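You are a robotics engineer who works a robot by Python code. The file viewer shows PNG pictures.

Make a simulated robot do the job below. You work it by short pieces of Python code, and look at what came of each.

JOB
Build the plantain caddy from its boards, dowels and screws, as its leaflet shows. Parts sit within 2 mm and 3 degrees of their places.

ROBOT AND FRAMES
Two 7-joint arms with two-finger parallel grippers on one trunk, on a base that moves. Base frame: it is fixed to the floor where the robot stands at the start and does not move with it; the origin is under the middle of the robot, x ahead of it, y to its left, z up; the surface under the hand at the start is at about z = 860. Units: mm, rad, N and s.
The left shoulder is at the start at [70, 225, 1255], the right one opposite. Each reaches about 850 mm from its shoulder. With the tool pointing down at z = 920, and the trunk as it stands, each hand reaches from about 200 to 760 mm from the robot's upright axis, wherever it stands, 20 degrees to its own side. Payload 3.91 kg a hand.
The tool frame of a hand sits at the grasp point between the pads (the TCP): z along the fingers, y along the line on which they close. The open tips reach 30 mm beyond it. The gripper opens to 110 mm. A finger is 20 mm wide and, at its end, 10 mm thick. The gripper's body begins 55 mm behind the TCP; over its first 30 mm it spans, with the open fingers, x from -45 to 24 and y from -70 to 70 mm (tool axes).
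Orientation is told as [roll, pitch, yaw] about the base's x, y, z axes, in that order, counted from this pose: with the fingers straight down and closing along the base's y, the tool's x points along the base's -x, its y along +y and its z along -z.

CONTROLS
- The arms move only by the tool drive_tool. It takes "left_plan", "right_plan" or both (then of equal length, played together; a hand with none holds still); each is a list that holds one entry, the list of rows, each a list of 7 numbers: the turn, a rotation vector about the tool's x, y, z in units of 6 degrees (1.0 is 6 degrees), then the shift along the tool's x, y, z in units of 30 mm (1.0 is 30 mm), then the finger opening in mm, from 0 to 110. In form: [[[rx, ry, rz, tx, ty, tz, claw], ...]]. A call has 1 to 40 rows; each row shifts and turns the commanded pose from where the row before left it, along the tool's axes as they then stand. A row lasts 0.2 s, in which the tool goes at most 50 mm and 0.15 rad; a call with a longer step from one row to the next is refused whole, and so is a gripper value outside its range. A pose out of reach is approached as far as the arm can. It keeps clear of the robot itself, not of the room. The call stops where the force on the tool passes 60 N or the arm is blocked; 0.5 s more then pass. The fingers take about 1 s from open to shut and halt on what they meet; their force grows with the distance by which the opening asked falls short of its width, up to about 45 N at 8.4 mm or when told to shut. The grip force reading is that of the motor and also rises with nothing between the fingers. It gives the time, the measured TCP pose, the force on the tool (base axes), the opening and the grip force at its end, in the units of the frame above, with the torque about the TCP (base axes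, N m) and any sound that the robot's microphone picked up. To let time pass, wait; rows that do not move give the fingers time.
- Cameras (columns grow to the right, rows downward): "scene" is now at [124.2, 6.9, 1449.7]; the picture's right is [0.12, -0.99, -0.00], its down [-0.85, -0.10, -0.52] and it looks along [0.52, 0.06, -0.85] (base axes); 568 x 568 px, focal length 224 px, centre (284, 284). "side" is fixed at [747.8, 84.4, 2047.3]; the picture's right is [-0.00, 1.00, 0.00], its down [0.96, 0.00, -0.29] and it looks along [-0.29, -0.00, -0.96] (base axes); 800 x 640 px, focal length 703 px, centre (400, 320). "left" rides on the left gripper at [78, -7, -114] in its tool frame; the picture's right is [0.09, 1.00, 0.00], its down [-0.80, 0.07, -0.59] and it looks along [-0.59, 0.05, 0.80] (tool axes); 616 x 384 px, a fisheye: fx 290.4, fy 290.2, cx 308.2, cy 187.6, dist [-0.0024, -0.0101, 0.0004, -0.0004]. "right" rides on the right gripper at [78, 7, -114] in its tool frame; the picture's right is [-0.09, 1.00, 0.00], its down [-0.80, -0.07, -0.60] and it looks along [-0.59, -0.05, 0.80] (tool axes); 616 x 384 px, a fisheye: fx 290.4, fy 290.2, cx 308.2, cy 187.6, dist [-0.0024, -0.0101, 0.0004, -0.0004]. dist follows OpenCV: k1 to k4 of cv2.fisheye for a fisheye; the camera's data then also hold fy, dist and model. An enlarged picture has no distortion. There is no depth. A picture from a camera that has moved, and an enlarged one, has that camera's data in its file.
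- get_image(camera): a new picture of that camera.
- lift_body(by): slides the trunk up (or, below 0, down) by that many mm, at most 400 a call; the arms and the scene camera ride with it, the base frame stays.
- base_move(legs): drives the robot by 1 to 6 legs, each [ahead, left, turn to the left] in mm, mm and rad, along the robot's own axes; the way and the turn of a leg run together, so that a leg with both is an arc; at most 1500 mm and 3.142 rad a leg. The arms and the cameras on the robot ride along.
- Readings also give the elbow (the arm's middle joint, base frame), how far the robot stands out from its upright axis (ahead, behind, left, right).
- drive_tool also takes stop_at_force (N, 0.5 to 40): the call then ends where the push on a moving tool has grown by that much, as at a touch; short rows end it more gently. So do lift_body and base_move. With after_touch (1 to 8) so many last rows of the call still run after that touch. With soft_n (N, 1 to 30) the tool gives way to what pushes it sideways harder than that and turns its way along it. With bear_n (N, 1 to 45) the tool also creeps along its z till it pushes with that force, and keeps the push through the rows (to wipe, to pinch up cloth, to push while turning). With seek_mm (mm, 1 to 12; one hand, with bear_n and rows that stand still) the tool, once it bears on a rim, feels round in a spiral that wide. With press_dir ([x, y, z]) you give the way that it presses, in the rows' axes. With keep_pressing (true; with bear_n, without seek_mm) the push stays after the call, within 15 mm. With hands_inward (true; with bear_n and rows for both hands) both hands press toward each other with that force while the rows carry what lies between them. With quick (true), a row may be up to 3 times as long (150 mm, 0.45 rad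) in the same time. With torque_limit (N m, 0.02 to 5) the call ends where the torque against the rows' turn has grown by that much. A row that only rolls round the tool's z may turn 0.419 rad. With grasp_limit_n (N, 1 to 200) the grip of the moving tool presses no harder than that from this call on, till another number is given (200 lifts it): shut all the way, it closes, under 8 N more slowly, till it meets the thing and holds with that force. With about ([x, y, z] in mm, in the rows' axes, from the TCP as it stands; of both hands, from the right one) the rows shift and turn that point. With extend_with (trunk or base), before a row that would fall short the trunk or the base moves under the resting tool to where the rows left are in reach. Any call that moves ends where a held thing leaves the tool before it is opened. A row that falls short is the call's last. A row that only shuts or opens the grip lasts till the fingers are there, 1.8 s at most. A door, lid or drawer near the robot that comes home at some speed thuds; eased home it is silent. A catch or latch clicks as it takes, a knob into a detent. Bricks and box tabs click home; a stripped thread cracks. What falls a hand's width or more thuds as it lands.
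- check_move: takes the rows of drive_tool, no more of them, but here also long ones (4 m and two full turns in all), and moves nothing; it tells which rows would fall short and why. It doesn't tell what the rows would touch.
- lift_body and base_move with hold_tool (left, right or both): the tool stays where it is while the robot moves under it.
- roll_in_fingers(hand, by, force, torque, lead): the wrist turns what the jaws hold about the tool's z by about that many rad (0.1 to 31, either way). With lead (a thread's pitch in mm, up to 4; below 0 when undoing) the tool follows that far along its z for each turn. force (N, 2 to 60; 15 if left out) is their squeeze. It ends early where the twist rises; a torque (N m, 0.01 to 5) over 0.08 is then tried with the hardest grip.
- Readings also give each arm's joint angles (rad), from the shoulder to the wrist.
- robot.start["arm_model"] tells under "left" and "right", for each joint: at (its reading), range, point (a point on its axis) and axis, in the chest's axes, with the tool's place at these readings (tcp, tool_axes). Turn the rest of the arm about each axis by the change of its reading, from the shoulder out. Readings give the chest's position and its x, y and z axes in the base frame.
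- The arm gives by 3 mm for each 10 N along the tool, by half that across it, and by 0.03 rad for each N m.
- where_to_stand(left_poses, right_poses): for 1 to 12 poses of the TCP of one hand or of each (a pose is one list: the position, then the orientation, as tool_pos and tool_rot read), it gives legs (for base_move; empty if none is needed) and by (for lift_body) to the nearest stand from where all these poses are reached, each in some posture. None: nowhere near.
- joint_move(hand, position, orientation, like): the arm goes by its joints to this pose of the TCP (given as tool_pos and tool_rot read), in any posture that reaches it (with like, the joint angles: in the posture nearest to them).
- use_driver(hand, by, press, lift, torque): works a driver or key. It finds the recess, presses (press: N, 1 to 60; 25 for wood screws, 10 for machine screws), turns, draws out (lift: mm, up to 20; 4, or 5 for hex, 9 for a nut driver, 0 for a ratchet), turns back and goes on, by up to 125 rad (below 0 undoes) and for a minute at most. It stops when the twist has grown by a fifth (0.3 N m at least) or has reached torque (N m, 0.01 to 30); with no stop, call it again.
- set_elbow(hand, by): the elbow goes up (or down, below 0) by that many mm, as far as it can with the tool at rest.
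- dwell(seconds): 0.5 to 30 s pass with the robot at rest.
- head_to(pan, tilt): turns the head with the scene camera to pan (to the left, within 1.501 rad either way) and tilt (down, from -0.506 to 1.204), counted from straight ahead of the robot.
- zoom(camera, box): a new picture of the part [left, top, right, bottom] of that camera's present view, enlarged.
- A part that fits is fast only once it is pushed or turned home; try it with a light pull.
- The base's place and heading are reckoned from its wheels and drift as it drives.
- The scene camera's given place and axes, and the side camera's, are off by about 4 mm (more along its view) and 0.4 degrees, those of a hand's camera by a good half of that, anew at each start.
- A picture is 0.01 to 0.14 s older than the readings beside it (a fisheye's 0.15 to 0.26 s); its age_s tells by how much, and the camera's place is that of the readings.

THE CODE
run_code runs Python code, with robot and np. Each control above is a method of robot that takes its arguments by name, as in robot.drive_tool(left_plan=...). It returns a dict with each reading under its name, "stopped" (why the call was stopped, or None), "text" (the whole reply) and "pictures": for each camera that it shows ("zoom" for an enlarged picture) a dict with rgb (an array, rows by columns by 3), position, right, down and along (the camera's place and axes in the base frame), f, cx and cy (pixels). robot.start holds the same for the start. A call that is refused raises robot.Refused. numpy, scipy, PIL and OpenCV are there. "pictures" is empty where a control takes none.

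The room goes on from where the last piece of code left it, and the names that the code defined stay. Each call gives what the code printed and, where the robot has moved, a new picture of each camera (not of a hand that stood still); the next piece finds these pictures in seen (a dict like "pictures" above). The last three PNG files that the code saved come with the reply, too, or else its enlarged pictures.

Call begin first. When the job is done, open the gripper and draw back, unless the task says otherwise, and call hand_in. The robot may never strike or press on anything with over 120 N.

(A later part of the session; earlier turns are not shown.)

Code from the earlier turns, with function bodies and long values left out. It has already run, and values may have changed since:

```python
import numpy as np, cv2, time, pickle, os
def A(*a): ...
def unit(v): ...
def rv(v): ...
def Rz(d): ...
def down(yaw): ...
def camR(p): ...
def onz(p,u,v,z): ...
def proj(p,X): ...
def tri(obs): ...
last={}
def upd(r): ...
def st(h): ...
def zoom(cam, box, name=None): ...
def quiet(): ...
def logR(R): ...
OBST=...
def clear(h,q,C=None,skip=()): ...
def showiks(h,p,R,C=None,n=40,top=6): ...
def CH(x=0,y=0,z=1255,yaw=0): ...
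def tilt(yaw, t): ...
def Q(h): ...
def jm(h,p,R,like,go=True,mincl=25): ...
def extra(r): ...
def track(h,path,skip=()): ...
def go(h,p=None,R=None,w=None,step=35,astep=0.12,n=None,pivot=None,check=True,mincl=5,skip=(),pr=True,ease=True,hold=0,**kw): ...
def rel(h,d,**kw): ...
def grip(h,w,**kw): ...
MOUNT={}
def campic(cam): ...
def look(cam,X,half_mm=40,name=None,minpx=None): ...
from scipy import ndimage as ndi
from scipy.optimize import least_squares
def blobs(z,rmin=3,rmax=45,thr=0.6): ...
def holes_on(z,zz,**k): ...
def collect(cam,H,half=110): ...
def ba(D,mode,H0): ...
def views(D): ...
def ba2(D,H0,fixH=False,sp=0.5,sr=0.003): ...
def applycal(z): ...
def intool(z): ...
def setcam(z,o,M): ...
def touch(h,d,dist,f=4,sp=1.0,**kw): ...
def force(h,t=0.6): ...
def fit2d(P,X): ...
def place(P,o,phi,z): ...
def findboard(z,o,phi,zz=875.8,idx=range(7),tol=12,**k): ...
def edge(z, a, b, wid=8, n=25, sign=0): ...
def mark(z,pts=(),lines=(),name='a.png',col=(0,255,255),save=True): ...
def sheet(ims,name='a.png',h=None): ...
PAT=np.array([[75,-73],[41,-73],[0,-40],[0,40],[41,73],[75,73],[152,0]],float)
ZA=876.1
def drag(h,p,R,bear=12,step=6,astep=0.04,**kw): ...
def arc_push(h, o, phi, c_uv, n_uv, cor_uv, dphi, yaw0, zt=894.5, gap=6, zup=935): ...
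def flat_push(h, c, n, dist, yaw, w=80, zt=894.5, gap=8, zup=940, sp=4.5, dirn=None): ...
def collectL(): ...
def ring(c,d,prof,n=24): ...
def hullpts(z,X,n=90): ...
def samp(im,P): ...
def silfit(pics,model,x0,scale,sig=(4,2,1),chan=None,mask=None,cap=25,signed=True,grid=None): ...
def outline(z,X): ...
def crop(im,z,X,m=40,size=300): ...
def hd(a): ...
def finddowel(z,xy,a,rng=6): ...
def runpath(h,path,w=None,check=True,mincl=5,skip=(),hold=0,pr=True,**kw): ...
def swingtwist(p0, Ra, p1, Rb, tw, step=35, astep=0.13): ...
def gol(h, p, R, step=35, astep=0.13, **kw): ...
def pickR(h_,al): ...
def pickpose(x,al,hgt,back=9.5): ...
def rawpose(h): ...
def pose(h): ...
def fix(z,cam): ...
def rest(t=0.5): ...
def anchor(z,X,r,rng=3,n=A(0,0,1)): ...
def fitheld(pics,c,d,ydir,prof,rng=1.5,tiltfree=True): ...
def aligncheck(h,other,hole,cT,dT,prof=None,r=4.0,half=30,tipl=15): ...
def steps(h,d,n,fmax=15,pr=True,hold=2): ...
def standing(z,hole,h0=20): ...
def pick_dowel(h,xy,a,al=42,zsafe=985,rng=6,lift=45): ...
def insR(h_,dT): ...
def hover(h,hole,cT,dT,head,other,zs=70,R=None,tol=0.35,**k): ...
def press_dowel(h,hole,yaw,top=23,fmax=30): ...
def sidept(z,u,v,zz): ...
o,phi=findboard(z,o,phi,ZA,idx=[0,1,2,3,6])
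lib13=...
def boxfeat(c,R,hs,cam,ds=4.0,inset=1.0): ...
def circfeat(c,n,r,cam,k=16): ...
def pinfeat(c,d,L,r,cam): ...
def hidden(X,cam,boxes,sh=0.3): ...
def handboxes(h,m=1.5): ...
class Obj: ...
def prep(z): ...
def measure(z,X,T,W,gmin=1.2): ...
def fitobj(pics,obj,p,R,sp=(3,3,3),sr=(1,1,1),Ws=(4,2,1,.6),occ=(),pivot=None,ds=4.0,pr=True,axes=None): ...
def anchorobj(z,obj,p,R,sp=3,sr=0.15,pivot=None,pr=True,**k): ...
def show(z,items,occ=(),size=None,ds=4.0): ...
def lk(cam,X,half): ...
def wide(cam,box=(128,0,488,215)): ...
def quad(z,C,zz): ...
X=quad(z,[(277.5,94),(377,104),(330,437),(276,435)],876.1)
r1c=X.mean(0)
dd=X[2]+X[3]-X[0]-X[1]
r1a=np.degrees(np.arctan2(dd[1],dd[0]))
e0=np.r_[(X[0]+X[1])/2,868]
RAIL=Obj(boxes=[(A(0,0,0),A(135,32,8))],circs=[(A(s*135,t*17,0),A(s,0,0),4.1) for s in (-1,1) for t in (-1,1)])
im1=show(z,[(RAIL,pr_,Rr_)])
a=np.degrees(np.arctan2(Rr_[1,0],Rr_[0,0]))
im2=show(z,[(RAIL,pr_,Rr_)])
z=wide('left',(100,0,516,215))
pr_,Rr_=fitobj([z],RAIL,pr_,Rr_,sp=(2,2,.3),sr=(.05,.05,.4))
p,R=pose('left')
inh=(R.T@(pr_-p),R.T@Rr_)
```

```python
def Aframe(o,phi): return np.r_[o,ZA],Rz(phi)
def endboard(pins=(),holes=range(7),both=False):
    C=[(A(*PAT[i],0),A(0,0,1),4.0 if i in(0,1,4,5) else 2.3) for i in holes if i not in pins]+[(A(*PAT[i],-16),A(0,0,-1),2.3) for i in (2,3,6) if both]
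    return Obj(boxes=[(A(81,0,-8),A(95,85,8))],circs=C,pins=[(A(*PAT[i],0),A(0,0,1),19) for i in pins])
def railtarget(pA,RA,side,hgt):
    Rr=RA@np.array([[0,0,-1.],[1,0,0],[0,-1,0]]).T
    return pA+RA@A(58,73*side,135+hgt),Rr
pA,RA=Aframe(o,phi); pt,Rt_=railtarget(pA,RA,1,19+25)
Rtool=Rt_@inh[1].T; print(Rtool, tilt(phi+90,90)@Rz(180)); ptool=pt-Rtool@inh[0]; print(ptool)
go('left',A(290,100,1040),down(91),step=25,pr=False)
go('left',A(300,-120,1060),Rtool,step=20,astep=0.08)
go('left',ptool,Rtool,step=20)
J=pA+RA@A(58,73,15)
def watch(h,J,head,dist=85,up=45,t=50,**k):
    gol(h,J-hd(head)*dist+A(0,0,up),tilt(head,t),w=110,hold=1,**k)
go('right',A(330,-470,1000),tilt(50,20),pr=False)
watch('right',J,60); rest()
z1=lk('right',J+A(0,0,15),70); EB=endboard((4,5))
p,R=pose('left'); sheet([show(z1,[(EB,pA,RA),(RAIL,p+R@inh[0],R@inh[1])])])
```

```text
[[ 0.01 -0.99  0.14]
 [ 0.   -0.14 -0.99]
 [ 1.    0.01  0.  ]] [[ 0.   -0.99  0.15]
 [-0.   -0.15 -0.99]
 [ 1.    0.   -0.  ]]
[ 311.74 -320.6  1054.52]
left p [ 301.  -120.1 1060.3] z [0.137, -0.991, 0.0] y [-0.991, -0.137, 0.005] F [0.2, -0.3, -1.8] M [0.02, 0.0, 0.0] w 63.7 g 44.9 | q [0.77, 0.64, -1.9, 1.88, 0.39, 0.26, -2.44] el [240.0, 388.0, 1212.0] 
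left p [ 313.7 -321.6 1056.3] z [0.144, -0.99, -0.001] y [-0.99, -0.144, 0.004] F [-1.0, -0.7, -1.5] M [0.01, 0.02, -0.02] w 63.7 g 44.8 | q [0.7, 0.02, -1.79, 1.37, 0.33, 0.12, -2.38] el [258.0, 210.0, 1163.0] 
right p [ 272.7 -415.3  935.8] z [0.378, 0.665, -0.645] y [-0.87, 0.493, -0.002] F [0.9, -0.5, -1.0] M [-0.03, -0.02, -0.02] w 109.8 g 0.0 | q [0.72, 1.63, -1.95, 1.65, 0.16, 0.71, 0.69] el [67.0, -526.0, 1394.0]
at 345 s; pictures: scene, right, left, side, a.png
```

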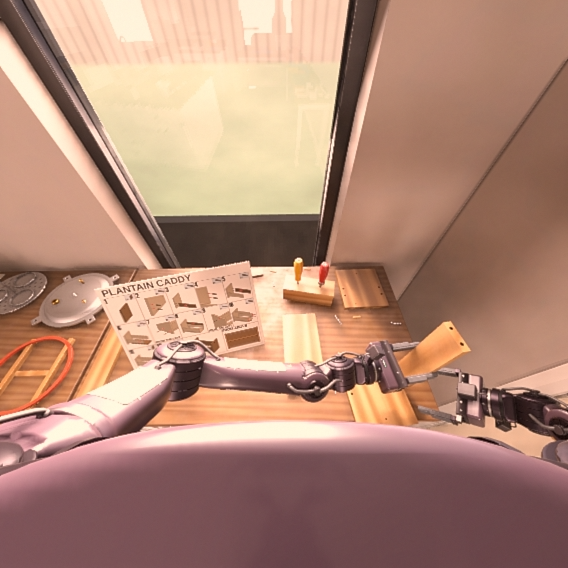

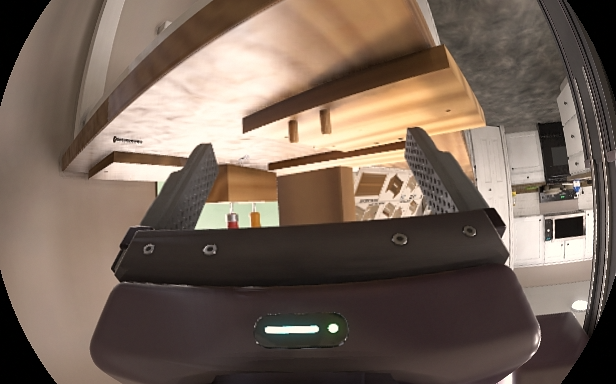

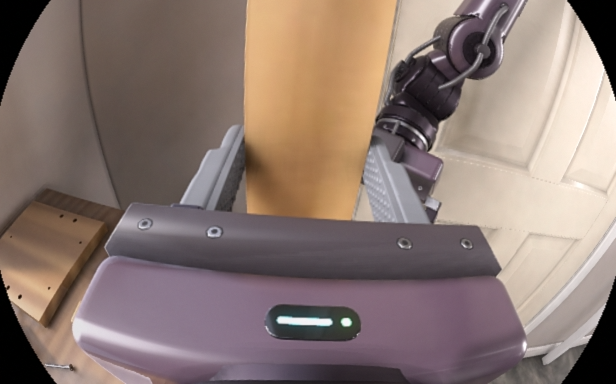

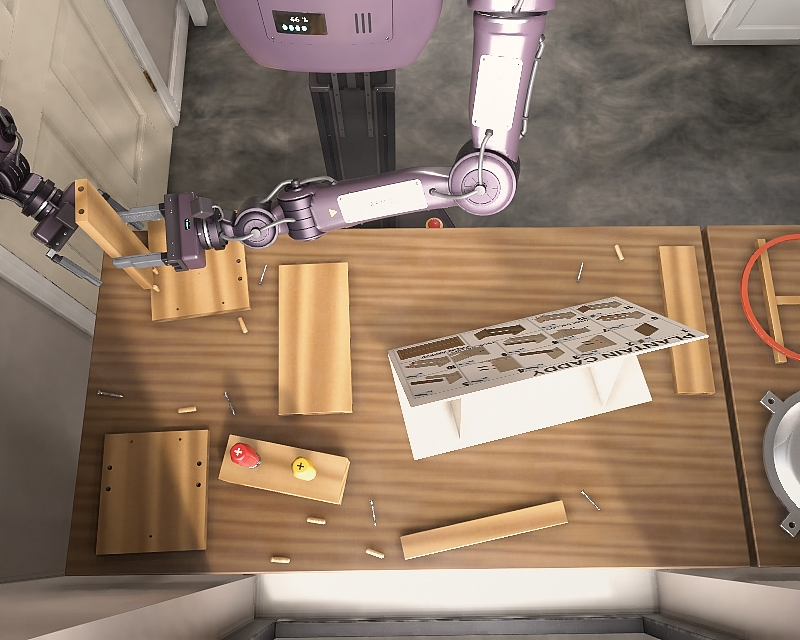

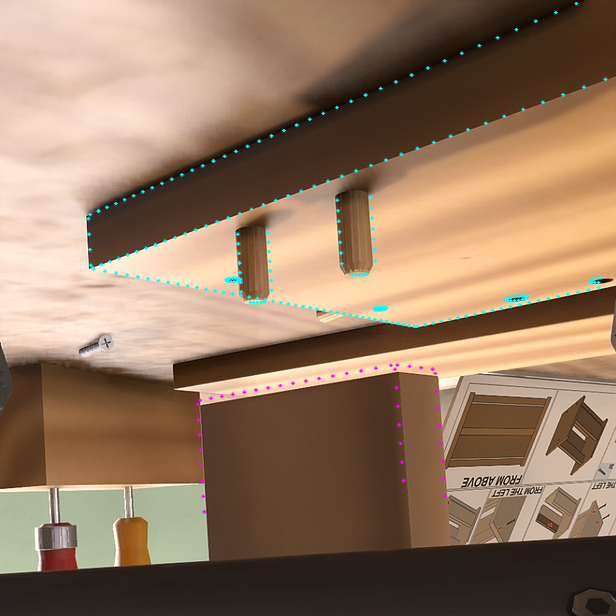

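```python
def heldpose(h,inh):
    p,R=pose(h); return p+R@inh[0],R@inh[1]
def railerr(pics,EB,side,h='left'):
    pr_,Rr_=heldpose(h,inh); an=[]
    for z in pics:
        an.append(anchorobj(z,EB,pA,RA,pivot=pA+RA@A(58,73*side,8),occ=RAIL.wboxes(pr_,Rr_),ds=3,pr=False))
    foot=pr_+Rr_@A(135,0,0)
    p1,R1=fitobj(an,RAIL,pr_,Rr_,sp=(2,2,2),sr=(.4,.4,.4),pivot=foot,occ=EB.wboxes(pA,RA),ds=3)
    foot=p1+R1@A(135,0,0); pt,Rt_=railtarget(pA,RA,side,0); w=logR(Rt_@R1.T)
    e=RA.T@(foot-(pt+Rt_@A(135,0,0))); print('foot err (u,v,z)',e,'turn needed (u,v,z) deg',np.degrees(RA.T@w))
    return foot,e,w,[show(z,[(EB,pA,RA),(RAIL,p1,R1)],ds=3) for z in an]
def correct(h,foot,d,w,**k):
    p,R=pose(h); dR=rv(w); go(h,foot+d+dR@(p-foot),dR@R,check=False,pr=False,hold=1,step=8,**k)
rel('left',[0,0,-20],step=10,hold=1,pr=False); rest()
z1=lk('right',J+A(0,0,12),62)
watch('right',J,105,dist=80); rest(); z2=lk('right',J+A(0,0,12),62)
foot,e,w,ims=railerr([z1,z2],EB,1); _=railerr([z1],EB,1); _=railerr([z2],EB,1); sheet(ims)
```

```text
right p [ 335.4 -420.7  934.2] z [-0.193, 0.742, -0.642] y [-0.967, -0.254, -0.003] F [0.3, -0.8, -0.5] M [-0.01, 0.01, 0.03] w 109.8 g 0.0 | q [1.14, 1.14, -2.0, 1.06, -1.06, 1.04, -0.41] el [197.0, -490.0, 1327.0] 
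fit n [75, 53] in 0.81 d [-0.82 -0.13 -1.07] rot [-0.22  0.2   0.03] sd [0.06 0.13 0.06] [0.23 0.1  0.12]
foot err (u,v,z) [ 1.73  0.05 25.16] turn needed (u,v,z) deg [-0.31  0.22 -0.04]
fit n [75] in 0.95 d [-0.33  0.71 -1.34] rot [-0.15  0.18 -0.26] sd [0.28 0.47 0.13] [0.23 0.11 0.19]
foot err (u,v,z) [ 1.12 -0.71 24.89] turn needed (u,v,z) deg [-0.24  0.19  0.25]
fit n [53] in 0.94 d [-0.68 -0.6  -0.47] rot [-0.04  0.2  -0.08] sd [0.12 0.35 0.09] [0.38 0.14 0.38]
foot err (u,v,z) [ 1.66  0.53 25.75] turn needed (u,v,z) deg [-0.13  0.2   0.07]
at 350 s; pictures: scene, right, left, side, a.png
```

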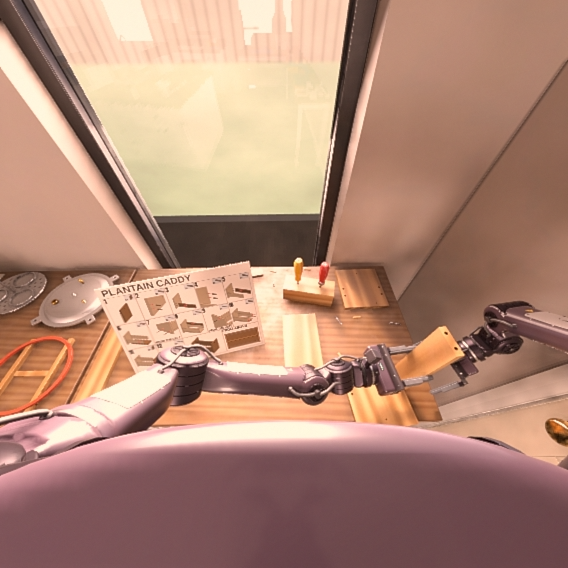

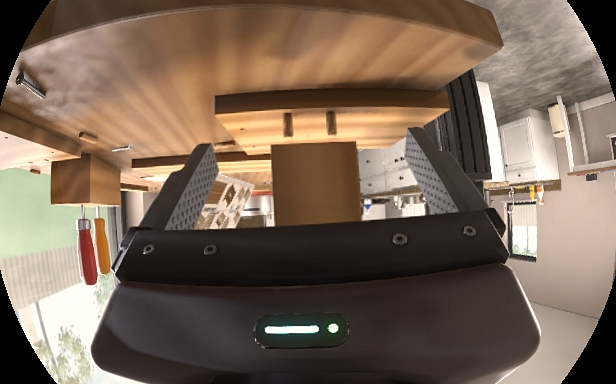

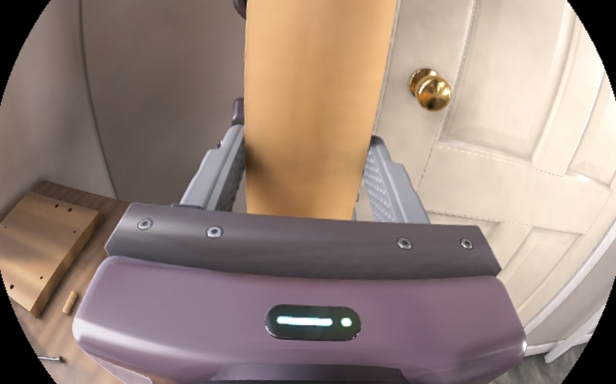

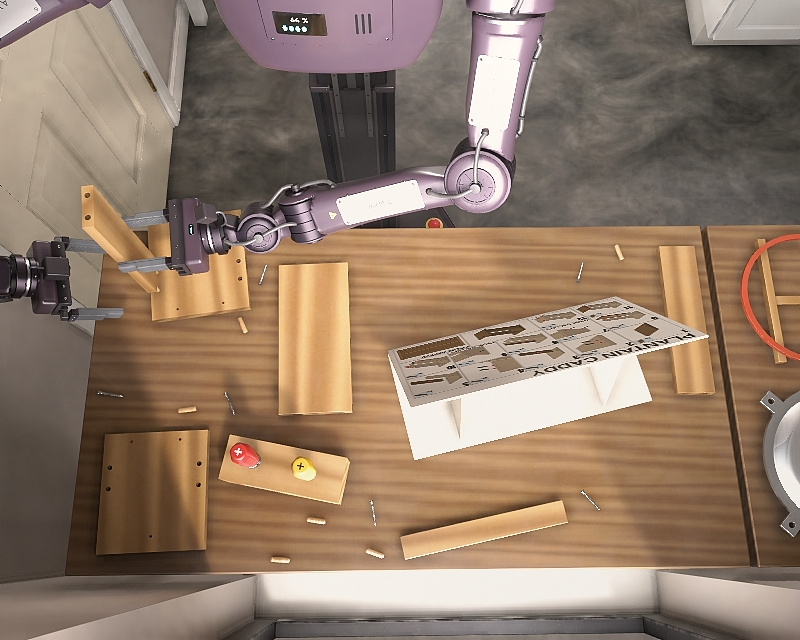

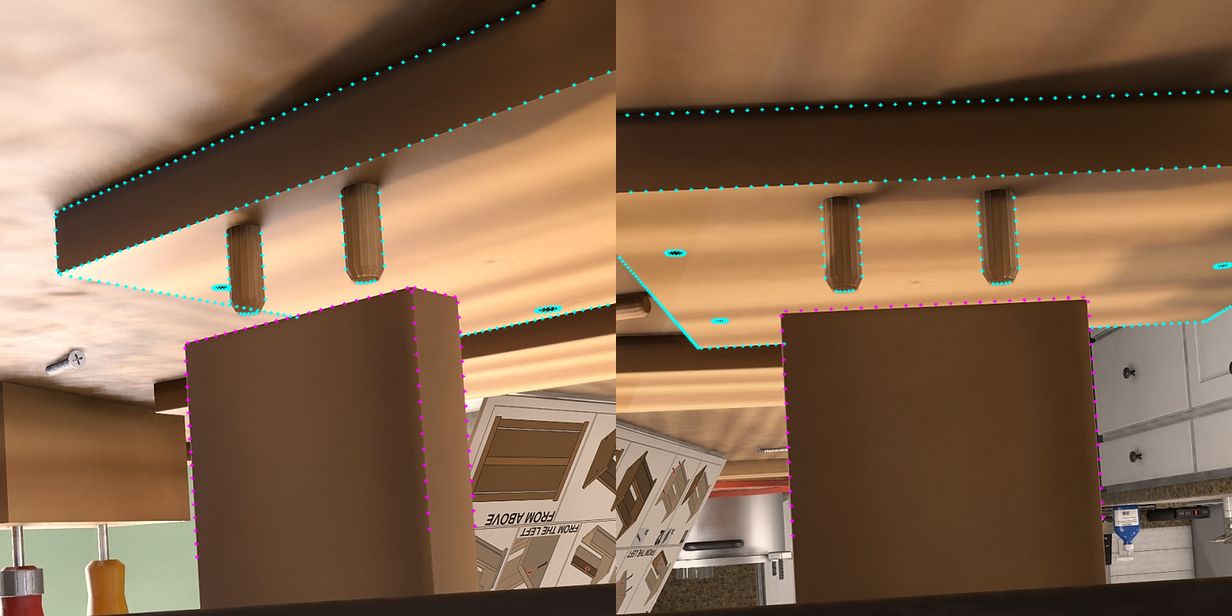

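```python
correct('left',foot,RA@(-e+A(0,0,22)),w); rest()
z2=lk('right',J+A(0,0,12),62); foot,e,w,ims=railerr([z2],EB,1)
if abs(e[0])>0.4:
    correct('left',foot,RA@A(-e[0],0,0),w*0); rest(); z2=lk('right',J+A(0,0,12),62); foot,e,w,ims=railerr([z2],EB,1)
steps('left',[0,0,-1.5],9,fmax=15)
rest(); z2=lk('right',J+A(0,0,12),62); foot,e,w,ims=railerr([z2],EB,1); sheet(ims)
```

```text
fit n [55] in 1.00 d [-1.97 -0.07  0.1 ] rot [ 0.02  0.09 -0.14] sd [0.11 0.33 0.09] [0.37 0.13 0.36]
foot err (u,v,z) [-0.35 -0.65 21.89] turn needed (u,v,z) deg [0.54 0.13 0.03]
0 [ 311.8 -321.8 1031.5] [ 0.1  0.7 -2.6] [0.04, -0.02, -0.02] 63.7
1 [ 313.1 -321.2 1029.4] [-0.3 -0.1 -2. ] [0.05, 0.04, 0.01] 63.7
2 [ 314.3 -321.6 1028.1] [-0.3 -0.5 -2.1] [0.07, -0.01, -0.04] 63.7
3 [ 313.1 -320.3 1026. ] [-0.1  0.4 -0.3] [0.01, 0.04, 0.06] 63.7
4 [ 312.9 -320.2 1025.6] [-1.1  1.9  4. ] [0.08, 0.07, 0.05] 63.7
5 [ 313.2 -320.4 1025. ] [-0.3  1.9  6.1] [0.11, -0.01, 0.05] 63.7
6 [ 313.1 -320.3 1024.9] [-0.4  2.3  5.5] [0.13, 0.01, 0.02] 63.7
7 [ 313.2 -320.7 1026.2] [-0.6  2.9  8.2] [0.17, 0.03, 0.06] 63.7
8 [ 313.4 -320.3 1024.9] [-0.7  4.9 11.6] [0.15, 0.04, 0.02] 63.7
fit n [61] in 0.97 d [-2.15  0.68 -0.08] rot [ 0.09  0.07 -0.14] sd [0.11 0.33 0.09] [0.36 0.12 0.35]
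foot err (u,v,z) [ 0.06 -0.6  14.37] turn needed (u,v,z) deg [-0.09 -0.01  0.01]
at 358 s; pictures: scene, left, side, a.png
```

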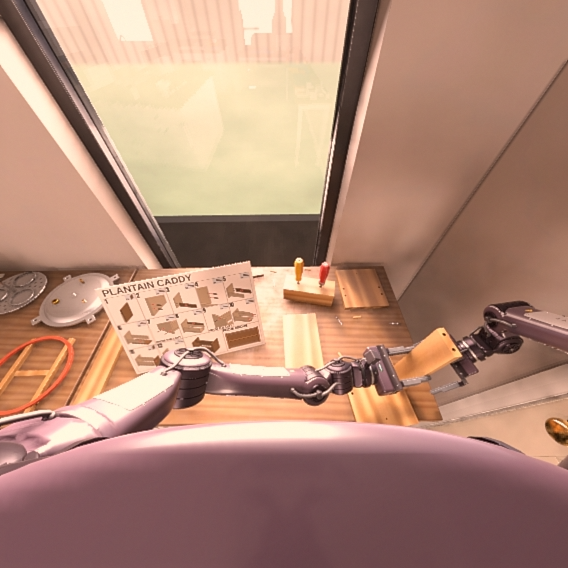

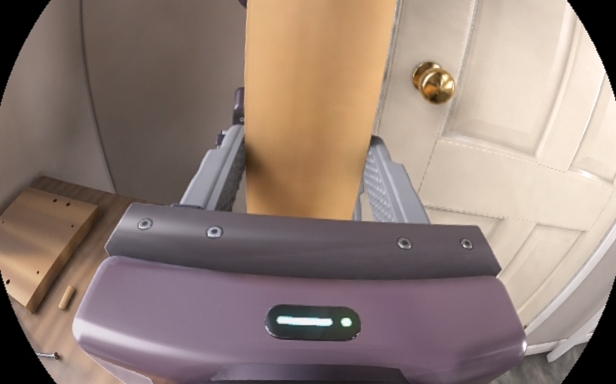

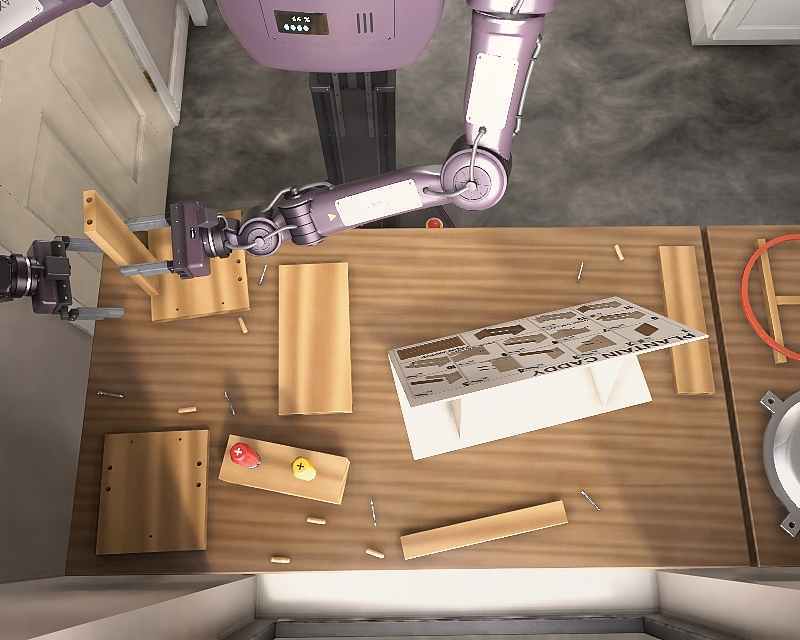

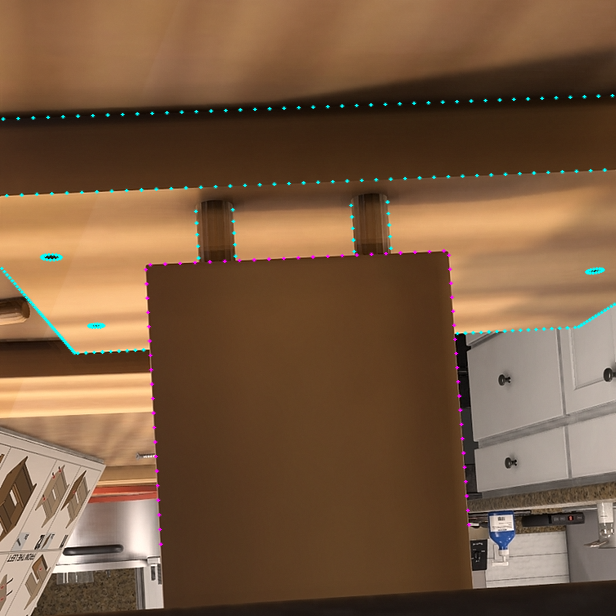

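```python
def push(h,n,dz=1.5,fmax=40,k=0.2,F0=None,pr=True,zstop=None):
    F0=np.zeros(3) if F0 is None else F0; log=[]
    for i in range(n):
        F=np.array(last[h+'_force'])-F0; lat=F[:2]*(np.abs(F[:2])>1.2)*k
        steps(h,[lat[0],lat[1],-dz],1,pr=False); F=np.array(last[h+'_force'])-F0
        log.append((round(last[h+'_tool_pos'][2],1),np.round(F).astype(int).tolist()))
        if pr: print(i,rawpose(h)[0],F,last[h+'_moment'])
        if np.linalg.norm(F)>fmax or last['stopped'] or (zstop and last[h+'_tool_pos'][2]<zstop): break
    return log
_=push('left',22,fmax=40)
rest(); z2=lk('right',J+A(0,0,12),62); foot,e,w,ims=railerr([z2],EB,1); sheet(ims)
```

```text
0 [ 313.4 -319.8 1024.6] [-2.2  2.5 11.9] [0.03, 0.03, 0.05]
1 [ 312.5 -320.1 1024.5] [ 0.   3.8 13.9] [0.07, 0.01, 0.05]
2 [ 312.7 -319.8 1024. ] [-1.2  2.1 14.6] [0.0, 0.03, 0.04]
3 [ 314.1 -320.2 1024.4] [-0.2  1.9 16.5] [0.0, 0.0, 0.06]
4 [ 314.1 -319.9 1024.1] [-0.4  1.2 17.3] [-0.05, 0.01, 0.06]
5 [ 313.1 -319.9 1021.4] [-1.2  1.3 19.5] [-0.05, -0.03, 0.07]
6 [ 313.1 -320.  1020.9] [-0.2  0.4 21.4] [-0.12, -0.07, 0.05]
7 [ 313.3 -320.1 1021.2] [-0.7  1.3 23.5] [-0.22, -0.05, 0.03]
8 [ 313.3 -320.  1020.8] [ 0.3  1.1 26.1] [-0.28, -0.04, 0.04]
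9 [ 313.  -320.3 1020.3] [ 0.   2.1 26.3] [-0.29, -0.06, 0.04]
10 [ 312.9 -320.2 1019.9] [ 0.7  1.3 28. ] [-0.35, -0.13, 0.02]
11 [ 312.6 -320.4 1019.7] [ 0.1  2.1 29.5] [-0.41, -0.13, -0.01]
12 [ 312.6 -320.2 1019.2] [-0.3  0.5 31.8] [-0.51, -0.1, 0.08]
13 [ 312.6 -319.7 1018.8] [ 0.3  0.1 32.7] [-0.57, -0.12, 0.0]
14 [ 312.5 -319.8 1018.4] [-0.3  0.6 34.2] [-0.6, -0.11, -0.02]
15 [ 312.2 -321.  1018.2] [ 0.1  1.1 36.4] [-0.63, -0.13, 0.06]
16 [ 312.3 -321.  1017.7] [ 0.3  1.4 37.3] [-0.69, -0.09, -0.02]
17 [ 312.8 -319.2 1016. ] [ 0.7 -0.4 39.6] [-0.81, -0.15, -0.01]
18 [ 312.1 -320.3 1016. ] [ 1.5 -0.2 40.8] [-0.92, -0.16, -0.06]
fit n [54] in 0.89 d [-1.75 -1.23  3.7 ] rot [0.08 0.36 0.03] sd [0.11 0.43 0.13] [0.39 0.14 0.36]
foot err (u,v,z) [ 0.84  9.95 11.03] turn needed (u,v,z) deg [-3.83  0.07 -0.13]
at 372 s; pictures: scene, left, side, a.png
```

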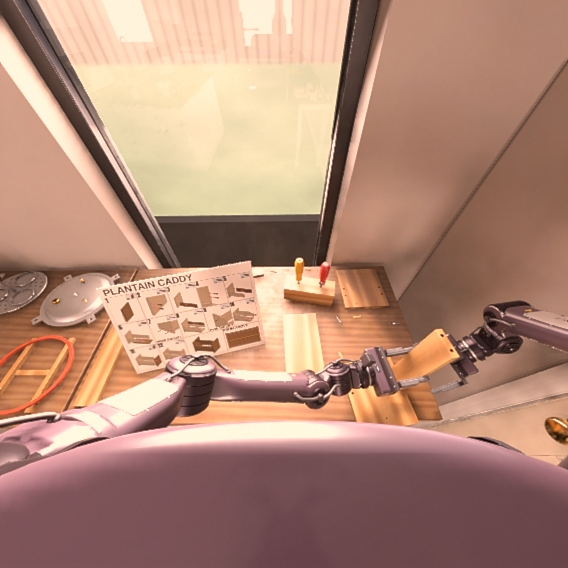

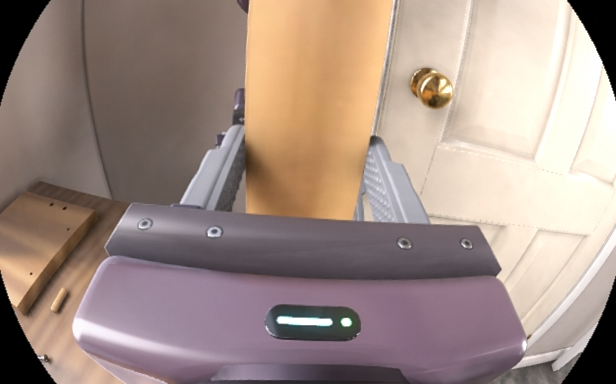

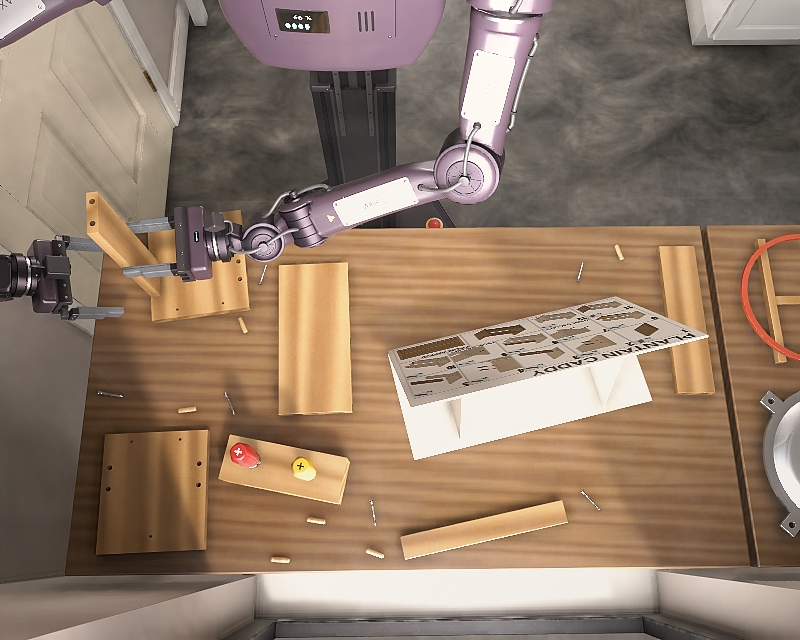

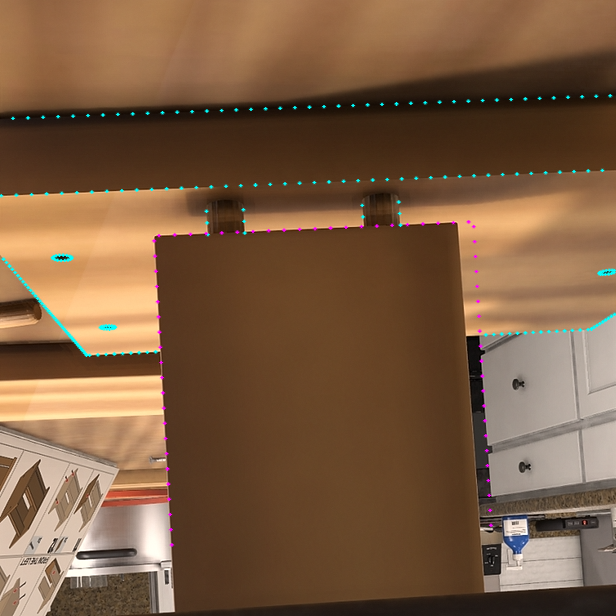

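```python
def unload(h,F0=A(0,0,0),n=25,tol=1.5,k=0.25,mx=3):
    for i in range(n):
        F=np.array(last[h+'_force'])-F0
        if np.linalg.norm(F)<tol: break
        d=F*k; d*=min(1,mx/np.linalg.norm(d)); steps(h,d,1,pr=False)
    st(h)
unload('left',k=0.3)
grip('left',90); p,R=pose('left'); rel('left',-R[:,2]*70,step=15,pr=False)
rest(); z2=lk('right',J+A(0,0,12),62)
pt,Rt_=railtarget(pA,RA,1,8); zz=anchorobj(z2,EB,pA,RA,pivot=J,occ=RAIL.wboxes(pt,Rt_),ds=3)
p1,R1=fitobj([zz],RAIL,pt,Rt_,sp=(.3,.3,3),sr=(.6,.6,.3),pivot=pt-A(0,0,135),occ=EB.wboxes(pA,RA),ds=3); print(p1-pt)
sheet([show(zz,[(EB,pA,RA),(RAIL,p1,R1)])],h=400)
top=pA+RA@A(58,73,278)
for z_ in (1395,1440):
    for yw in (0,90):
        print(z_,yw); _=showiks('right',top+A(0,0,45),down(yw+8),CH(z=z_),top=2)
```

```text
left p [ 313.7 -321.4 1015.9] z [0.143, -0.99, 0.009] y [-0.99, -0.143, 0.002] F [0.1, 0.3, -0.1] M [-0.25, -0.19, -0.12] w 63.8 g 45.1 | q [0.64, -0.03, -1.81, 1.22, 0.37, 0.23, -2.39] el [246.0, 198.0, 1154.0] 
fit n [219] in 0.79 d [-1.44 -0.56 -0.44] rot [0.01 0.1  0.1 ] sd [0.08 0.07 0.23] [0.02 0.04 0.02]
fit n [65] in 0.95 d [-0.07  0.34  0.26] rot [-0.41 -0.16 -0.15] sd [0.09 0.24 0.08] [0.38 0.12 0.27]
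[-0.45  1.32  0.26]
1395 0
  q [0.05, 2.44, -0.19, 2.41, -0.81, 0.47, 2.35] mg 0.10 el [78.0, -421.0, 1622.0] (169, 'wallR5') 143
  q [2.71, -0.33, 2.42, 2.42, 0.6, 0.5, 2.7] mg 0.07 el [204.0, -139.0, 1652.0] (236, 'wallR16') 62
1395 90
  q [0.1, 2.11, -0.08, 2.39, -1.19, 0.39, 0.7] mg 0.12 el [74.0, -482.0, 1550.0] (108, 'wallR5') 148
  q [0.04, 2.48, -0.21, 2.42, -0.75, 0.48, 0.79] mg 0.08 el [80.0, -410.0, 1631.0] (180, 'wallR5') 143
1440 0
  q [-0.05, 2.14, -0.13, 2.38, -1.03, 0.26, 2.29] mg 0.13 el [98.0, -478.0, 1599.0] (112, 'wallR5') 154
  q [2.46, -0.37, 2.36, 2.4, 0.74, 0.32, 2.74] mg 0.03 el [260.0, -129.0, 1654.0] (236, 'wallR16') 53
1440 90
  q [-0.14, 2.51, -0.24, 2.41, -0.6, 0.34, 0.82] mg 0.06 el [123.0, -405.0, 1675.0] (185, 'wallR5') 151
  q [2.46, -0.37, 2.35, 2.4, 0.75, 0.32, 1.17] mg 0.03 el [260.0, -128.0, 1653.0] (210, 'wallR18') 53
at 385 s; pictures: scene, left, side, a.png
```

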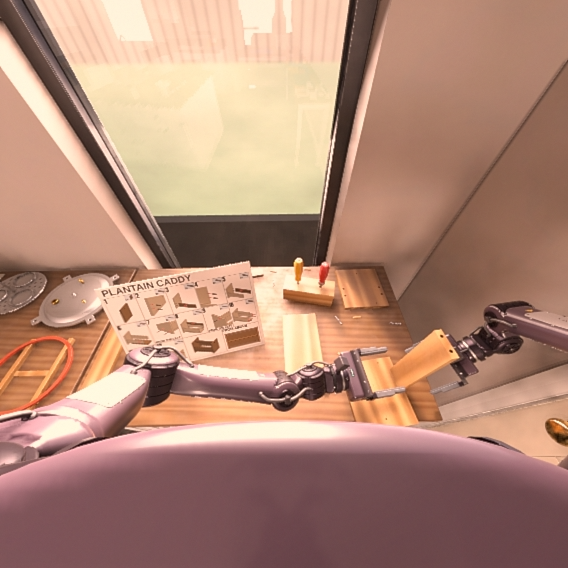

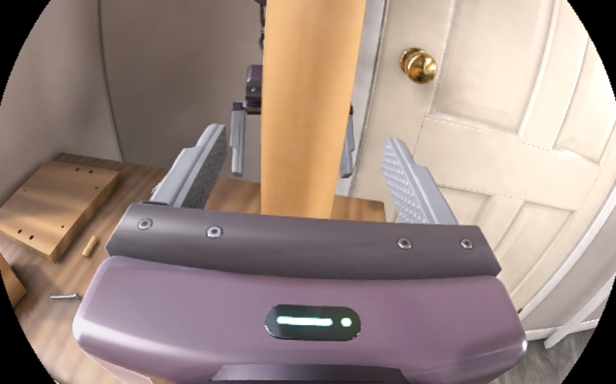

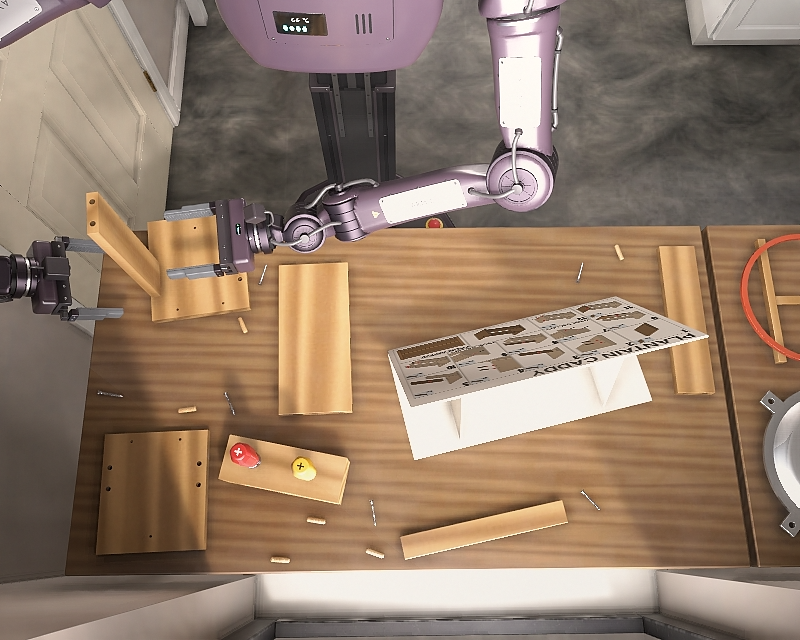

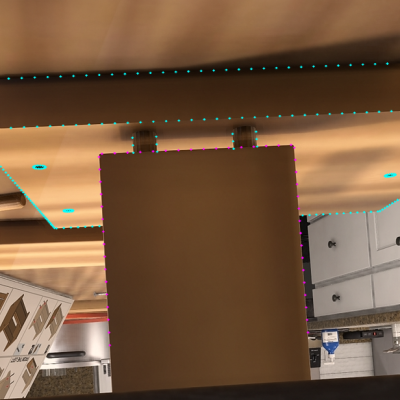

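```python
top2=pA+RA@A(58,-73,278)
for x_,z_ in ((-120,1440),(-180,1440),(-120,1395)):
    C=CH(x=x_,z=z_); print('---',x_,z_)
    for nm,h,p,R in [('press1','right',top+A(0,0,45),down(98)),('press2','right',top2+A(0,0,45),down(98)),('D5','right',*pickpose(A(543,-271,97),42,1)),('rail2','left',A(380,586,890),down(0)),('hold1','left',A(313,-321,1010),tilt(-81,90)@Rz(180))]:
        print(nm,end=''); _=showiks(h,p,R,C,top=1,n=25)
quiet()
```

```text
--- -120 1440
press1  q [-0.68, 2.17, 0.48, 1.94, -1.14, 0.32, 0.64] mg 0.33 el [74.0, -467.0, 1567.0] (123, 'wallR5') 212
press2  q [2.32, 0.69, -2.42, 2.12, -1.02, 0.33, 1.13] mg 0.15 el [135.0, -404.0, 1595.0] (186, 'wallR5') 133
D5  none
rail2  none
hold1  q [0.61, -0.33, -1.44, 0.46, 0.01, 0.69, -2.57] mg 0.07 el [113.0, 109.0, 1216.0] (87, 'table19') -3
--- -180 1440
press1  q [-0.77, 2.4, 0.42, 1.73, -0.95, 0.48, 0.66] mg 0.16 el [61.0, -419.0, 1593.0] (171, 'wallR5') 206
press2  q [2.07, 0.7, -2.16, 1.84, -1.23, 0.3, 0.95] mg 0.24 el [107.0, -403.0, 1546.0] (187, 'wallR5') 171
D5  none
rail2  none
hold1  none
--- -120 1395
press1  q [-0.49, 2.26, 0.36, 1.96, -1.11, 0.46, 0.66] mg 0.30 el [60.0, -450.0, 1561.0] (140, 'wallR5') 198
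press2  q [-0.8, 2.38, 0.88, 2.11, -1.2, 0.4, 1.09] mg 0.18 el [122.0, -419.0, 1546.0] (171, 'wallR5') 130
D5  none
rail2  q [0.65, 0.41, 0.59, 0.56, 0.28, -1.31, -0.97] mg 0.53 el [127.0, 356.0, 1190.0] (28, 'leaf16') 150
hold1  q [0.81, -0.22, -1.92, 0.74, 0.48, 0.41, -1.99] mg 0.18 el [155.0, 142.0, 1192.0] (87, 'table19') 20
at 385 s; pictures: q.png
```

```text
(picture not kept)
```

```python
go('right',A(340,-450,1010),tilt(95,30),pr=False)
r=upd(robot.base_move(legs=[[-120,0,0]])); extra(r); print(last['robot x, y, heading']); st('left'); st('right')
go('right',A(270,-470,1120),tilt(95,15),pr=False)
L=showiks('right',A(310,-450,1240),down(98),top=4)
q=jm('right',A(310,-450,1240),down(98),[-0.4,2.2,0.3,1.96,-1.1,0.46,0.66],go=False)
```

```text
[-117.3, -0.5, -0.006]
left p [ 181.4 -252.4 1018.5] z [0.146, -0.989, -0.001] y [-0.989, -0.146, 0.001] F [0.2, 0.1, -0.6] M [-0.01, -0.02, 0.01] w 89.7 g 0.0 | q [0.66, 0.19, -1.85, 1.46, 0.4, 0.21, -2.42] el [128.0, 263.0, 1158.0] 
right p [ 218.1 -449.1 1010.4] z [-0.045, 0.499, -0.865] y [-0.996, -0.089, 0.001] F [0.3, -0.8, 0.8] M [0.03, 0.02, 0.01] w 109.8 g 0.1 | q [1.3, 1.54, -1.79, 1.55, -1.13, 0.52, -0.09] el [-21.0, -523.0, 1388.0] 
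  q [2.14, -0.22, 1.88, 1.75, 1.29, 0.51, 1.48] mg 0.18 el [203.0, -182.0, 1555.0] (103, 'wallR18') 84
  q [-0.33, 2.14, 0.23, 1.74, -1.31, 0.5, 0.26] mg 0.15 el [22.0, -477.0, 1550.0] (103, 'wallR18') 249
  q [-0.27, 2.46, -0.11, 1.82, -0.85, 0.7, 0.46] mg 0.10 el [29.0, -417.0, 1618.0] (103, 'wallR18') 221
jm True [-0.3, 2.22, 0.13, 1.76, -1.21, 0.55, 0.3] {'cl': (-18, 'wallR18'), 'sc': 243, 'lo': [211.0, -556.0, 1115.0], 'hi': [310.0, -450.0, 1247.0]}
at 393 s; pictures: scene, right, left, side
```

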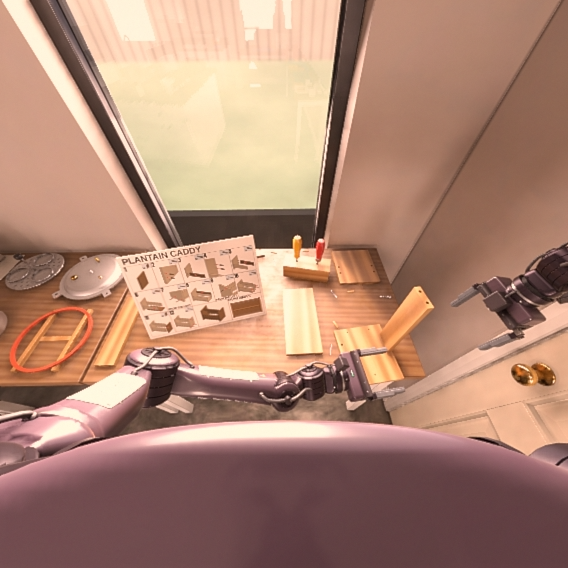

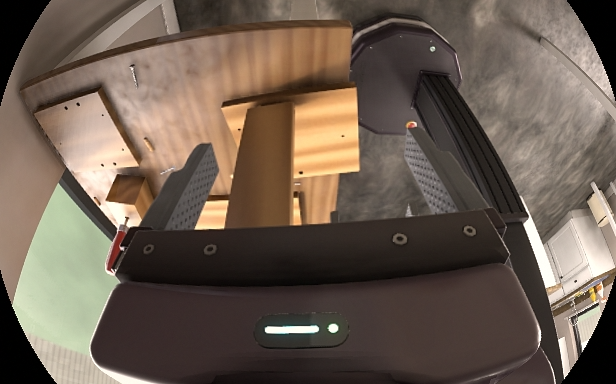

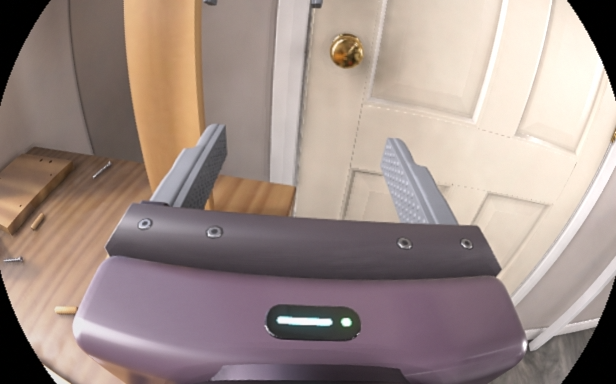

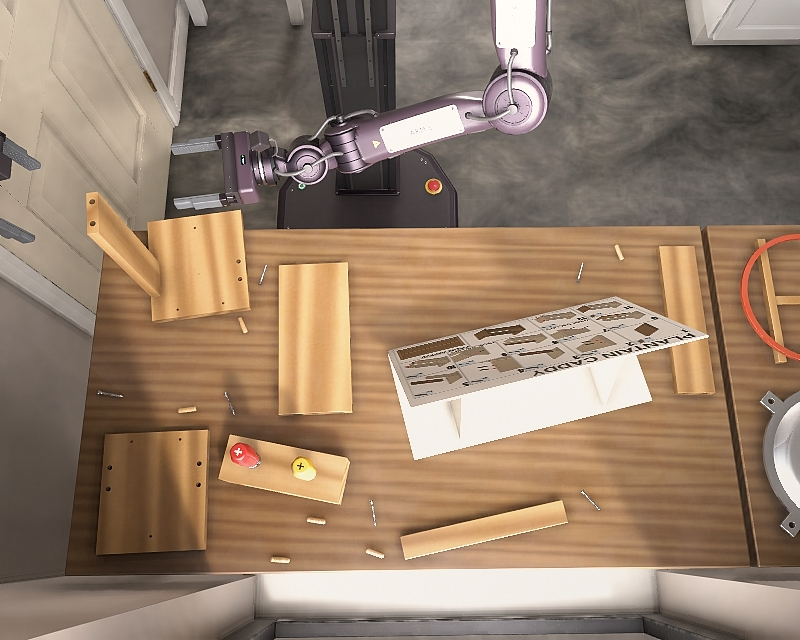

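```python
kn,res=tri([(seen['scene'],521,375),(seen['left'],347,51)]); print(kn,res); OBST['knob']=(kn+A(0,-25,0),np.eye(3),A(32,55,32))
st('right')
try:
    go('right',A(290,-440,1225),tilt(98,5),w=0)
    go('right',top+A(0,0,65),down(98.5))
except RuntimeError as e: print(e)
```

```text
[ 173.27 -585.34 1027.34] [1.93 1.93]
right p [ 271.7 -470.7 1119.3] z [-0.019, 0.259, -0.966] y [-0.997, -0.083, -0.003] F [-0.2, -0.6, 0.0] M [0.01, -0.08, -0.03] w 109.8 g 0.0 | q [1.96, 1.51, -2.05, 1.61, -1.48, 0.28, 0.01] el [-14.0, -524.0, 1404.0] 
right hand would fall short: row 2, 3, 4, 5, 6 (row 2: joint 3, 5 at its end (1 is at the shoulder); short by 12.0 mm and 0.017 rad; another posture of the arm reaches the last pose; with extend_with the robot looks for a place from which the rows are in reach){'ok': False, 'cl': (59, 'wallR18'), 'sc': 268, 'mg': 0.02}
at 393 s; pictures: scene, side
```

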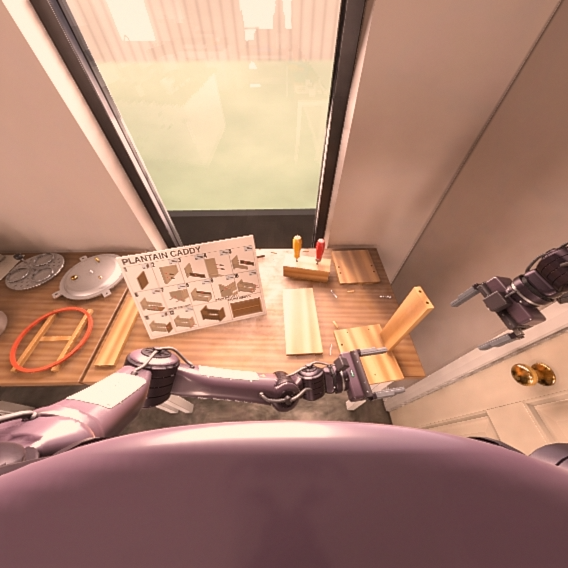

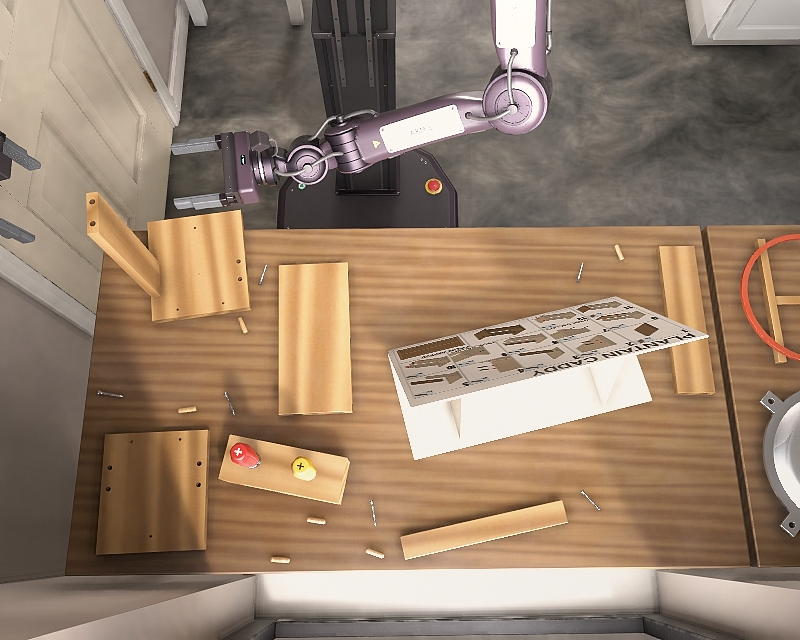

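```python
print(tri([(seen['scene'],521,375),(look_ if False else globals().get('lookpics',{}).get(0,seen['left']),347,51)]))
q0=Q('right'); p,R=pose('right'); print(clear('right',q0))
q=jm('right',A(265,-450,1135),tilt(98,10),[-0.35,1.85,0.3,1.7,-1.2,0.35,0.2],go=False)
r=jm('right',A(265,-450,1135),tilt(98,10),[-0.35,1.85,0.3,1.7,-1.2,0.35,0.2],mincl=20)
go('right',A(285,-430,1230),tilt(98,3),w=0)
go('right',top+A(0,0,65),down(98.5))
```

```text
(array([ 173.27, -585.34, 1027.34]), array([1.93, 1.93]))
(55, 'wallR18')
jm True [-0.34, 1.77, 0.17, 1.78, -1.34, 0.32, 0.14] {'cl': (44, 'wallR18'), 'sc': 290, 'lo': [242.0, -483.0, 1111.0], 'hi': [268.0, -450.0, 1136.0]}
jm True [-0.34, 1.77, 0.17, 1.78, -1.34, 0.32, 0.14] {'cl': (44, 'wallR18'), 'sc': 290, 'lo': [242.0, -483.0, 1111.0], 'hi': [268.0, -450.0, 1136.0]}
right p [ 265.6 -449.3 1133.9] z [-0.025, 0.174, -0.984] y [-0.99, -0.141, 0.0] F [0.6, -0.4, -0.2] M [-0.01, -0.01, -0.01] w 109.8 g 0.1 | q [-0.26, 1.79, 0.08, 1.8, -1.31, 0.34, 0.15] el [-13.0, -518.0, 1458.0] 
right p [ 284.8 -430.  1231.8] z [-0.011, 0.049, -0.999] y [-0.99, -0.14, 0.004] F [-0.3, -0.2, 0.6] M [0.03, -0.02, -0.04] w 0.0 g 31.7 | q [-0.16, 2.17, 0.05, 1.9, -1.21, 0.55, 0.35] el [-4.0, -471.0, 1562.0] 
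right p [ 313.3 -342.1 1219.7] z [0.002, 0.004, -1.0] y [-0.99, -0.144, -0.003] F [0.9, -0.2, 0.8] M [0.0, 0.0, 0.01] w 0.0 g 31.9 | q [-0.41, 2.29, 0.33, 1.98, -1.1, 0.51, 0.67] el [48.0, -447.0, 1579.0]
at 401 s; pictures: scene, right, left, side
```

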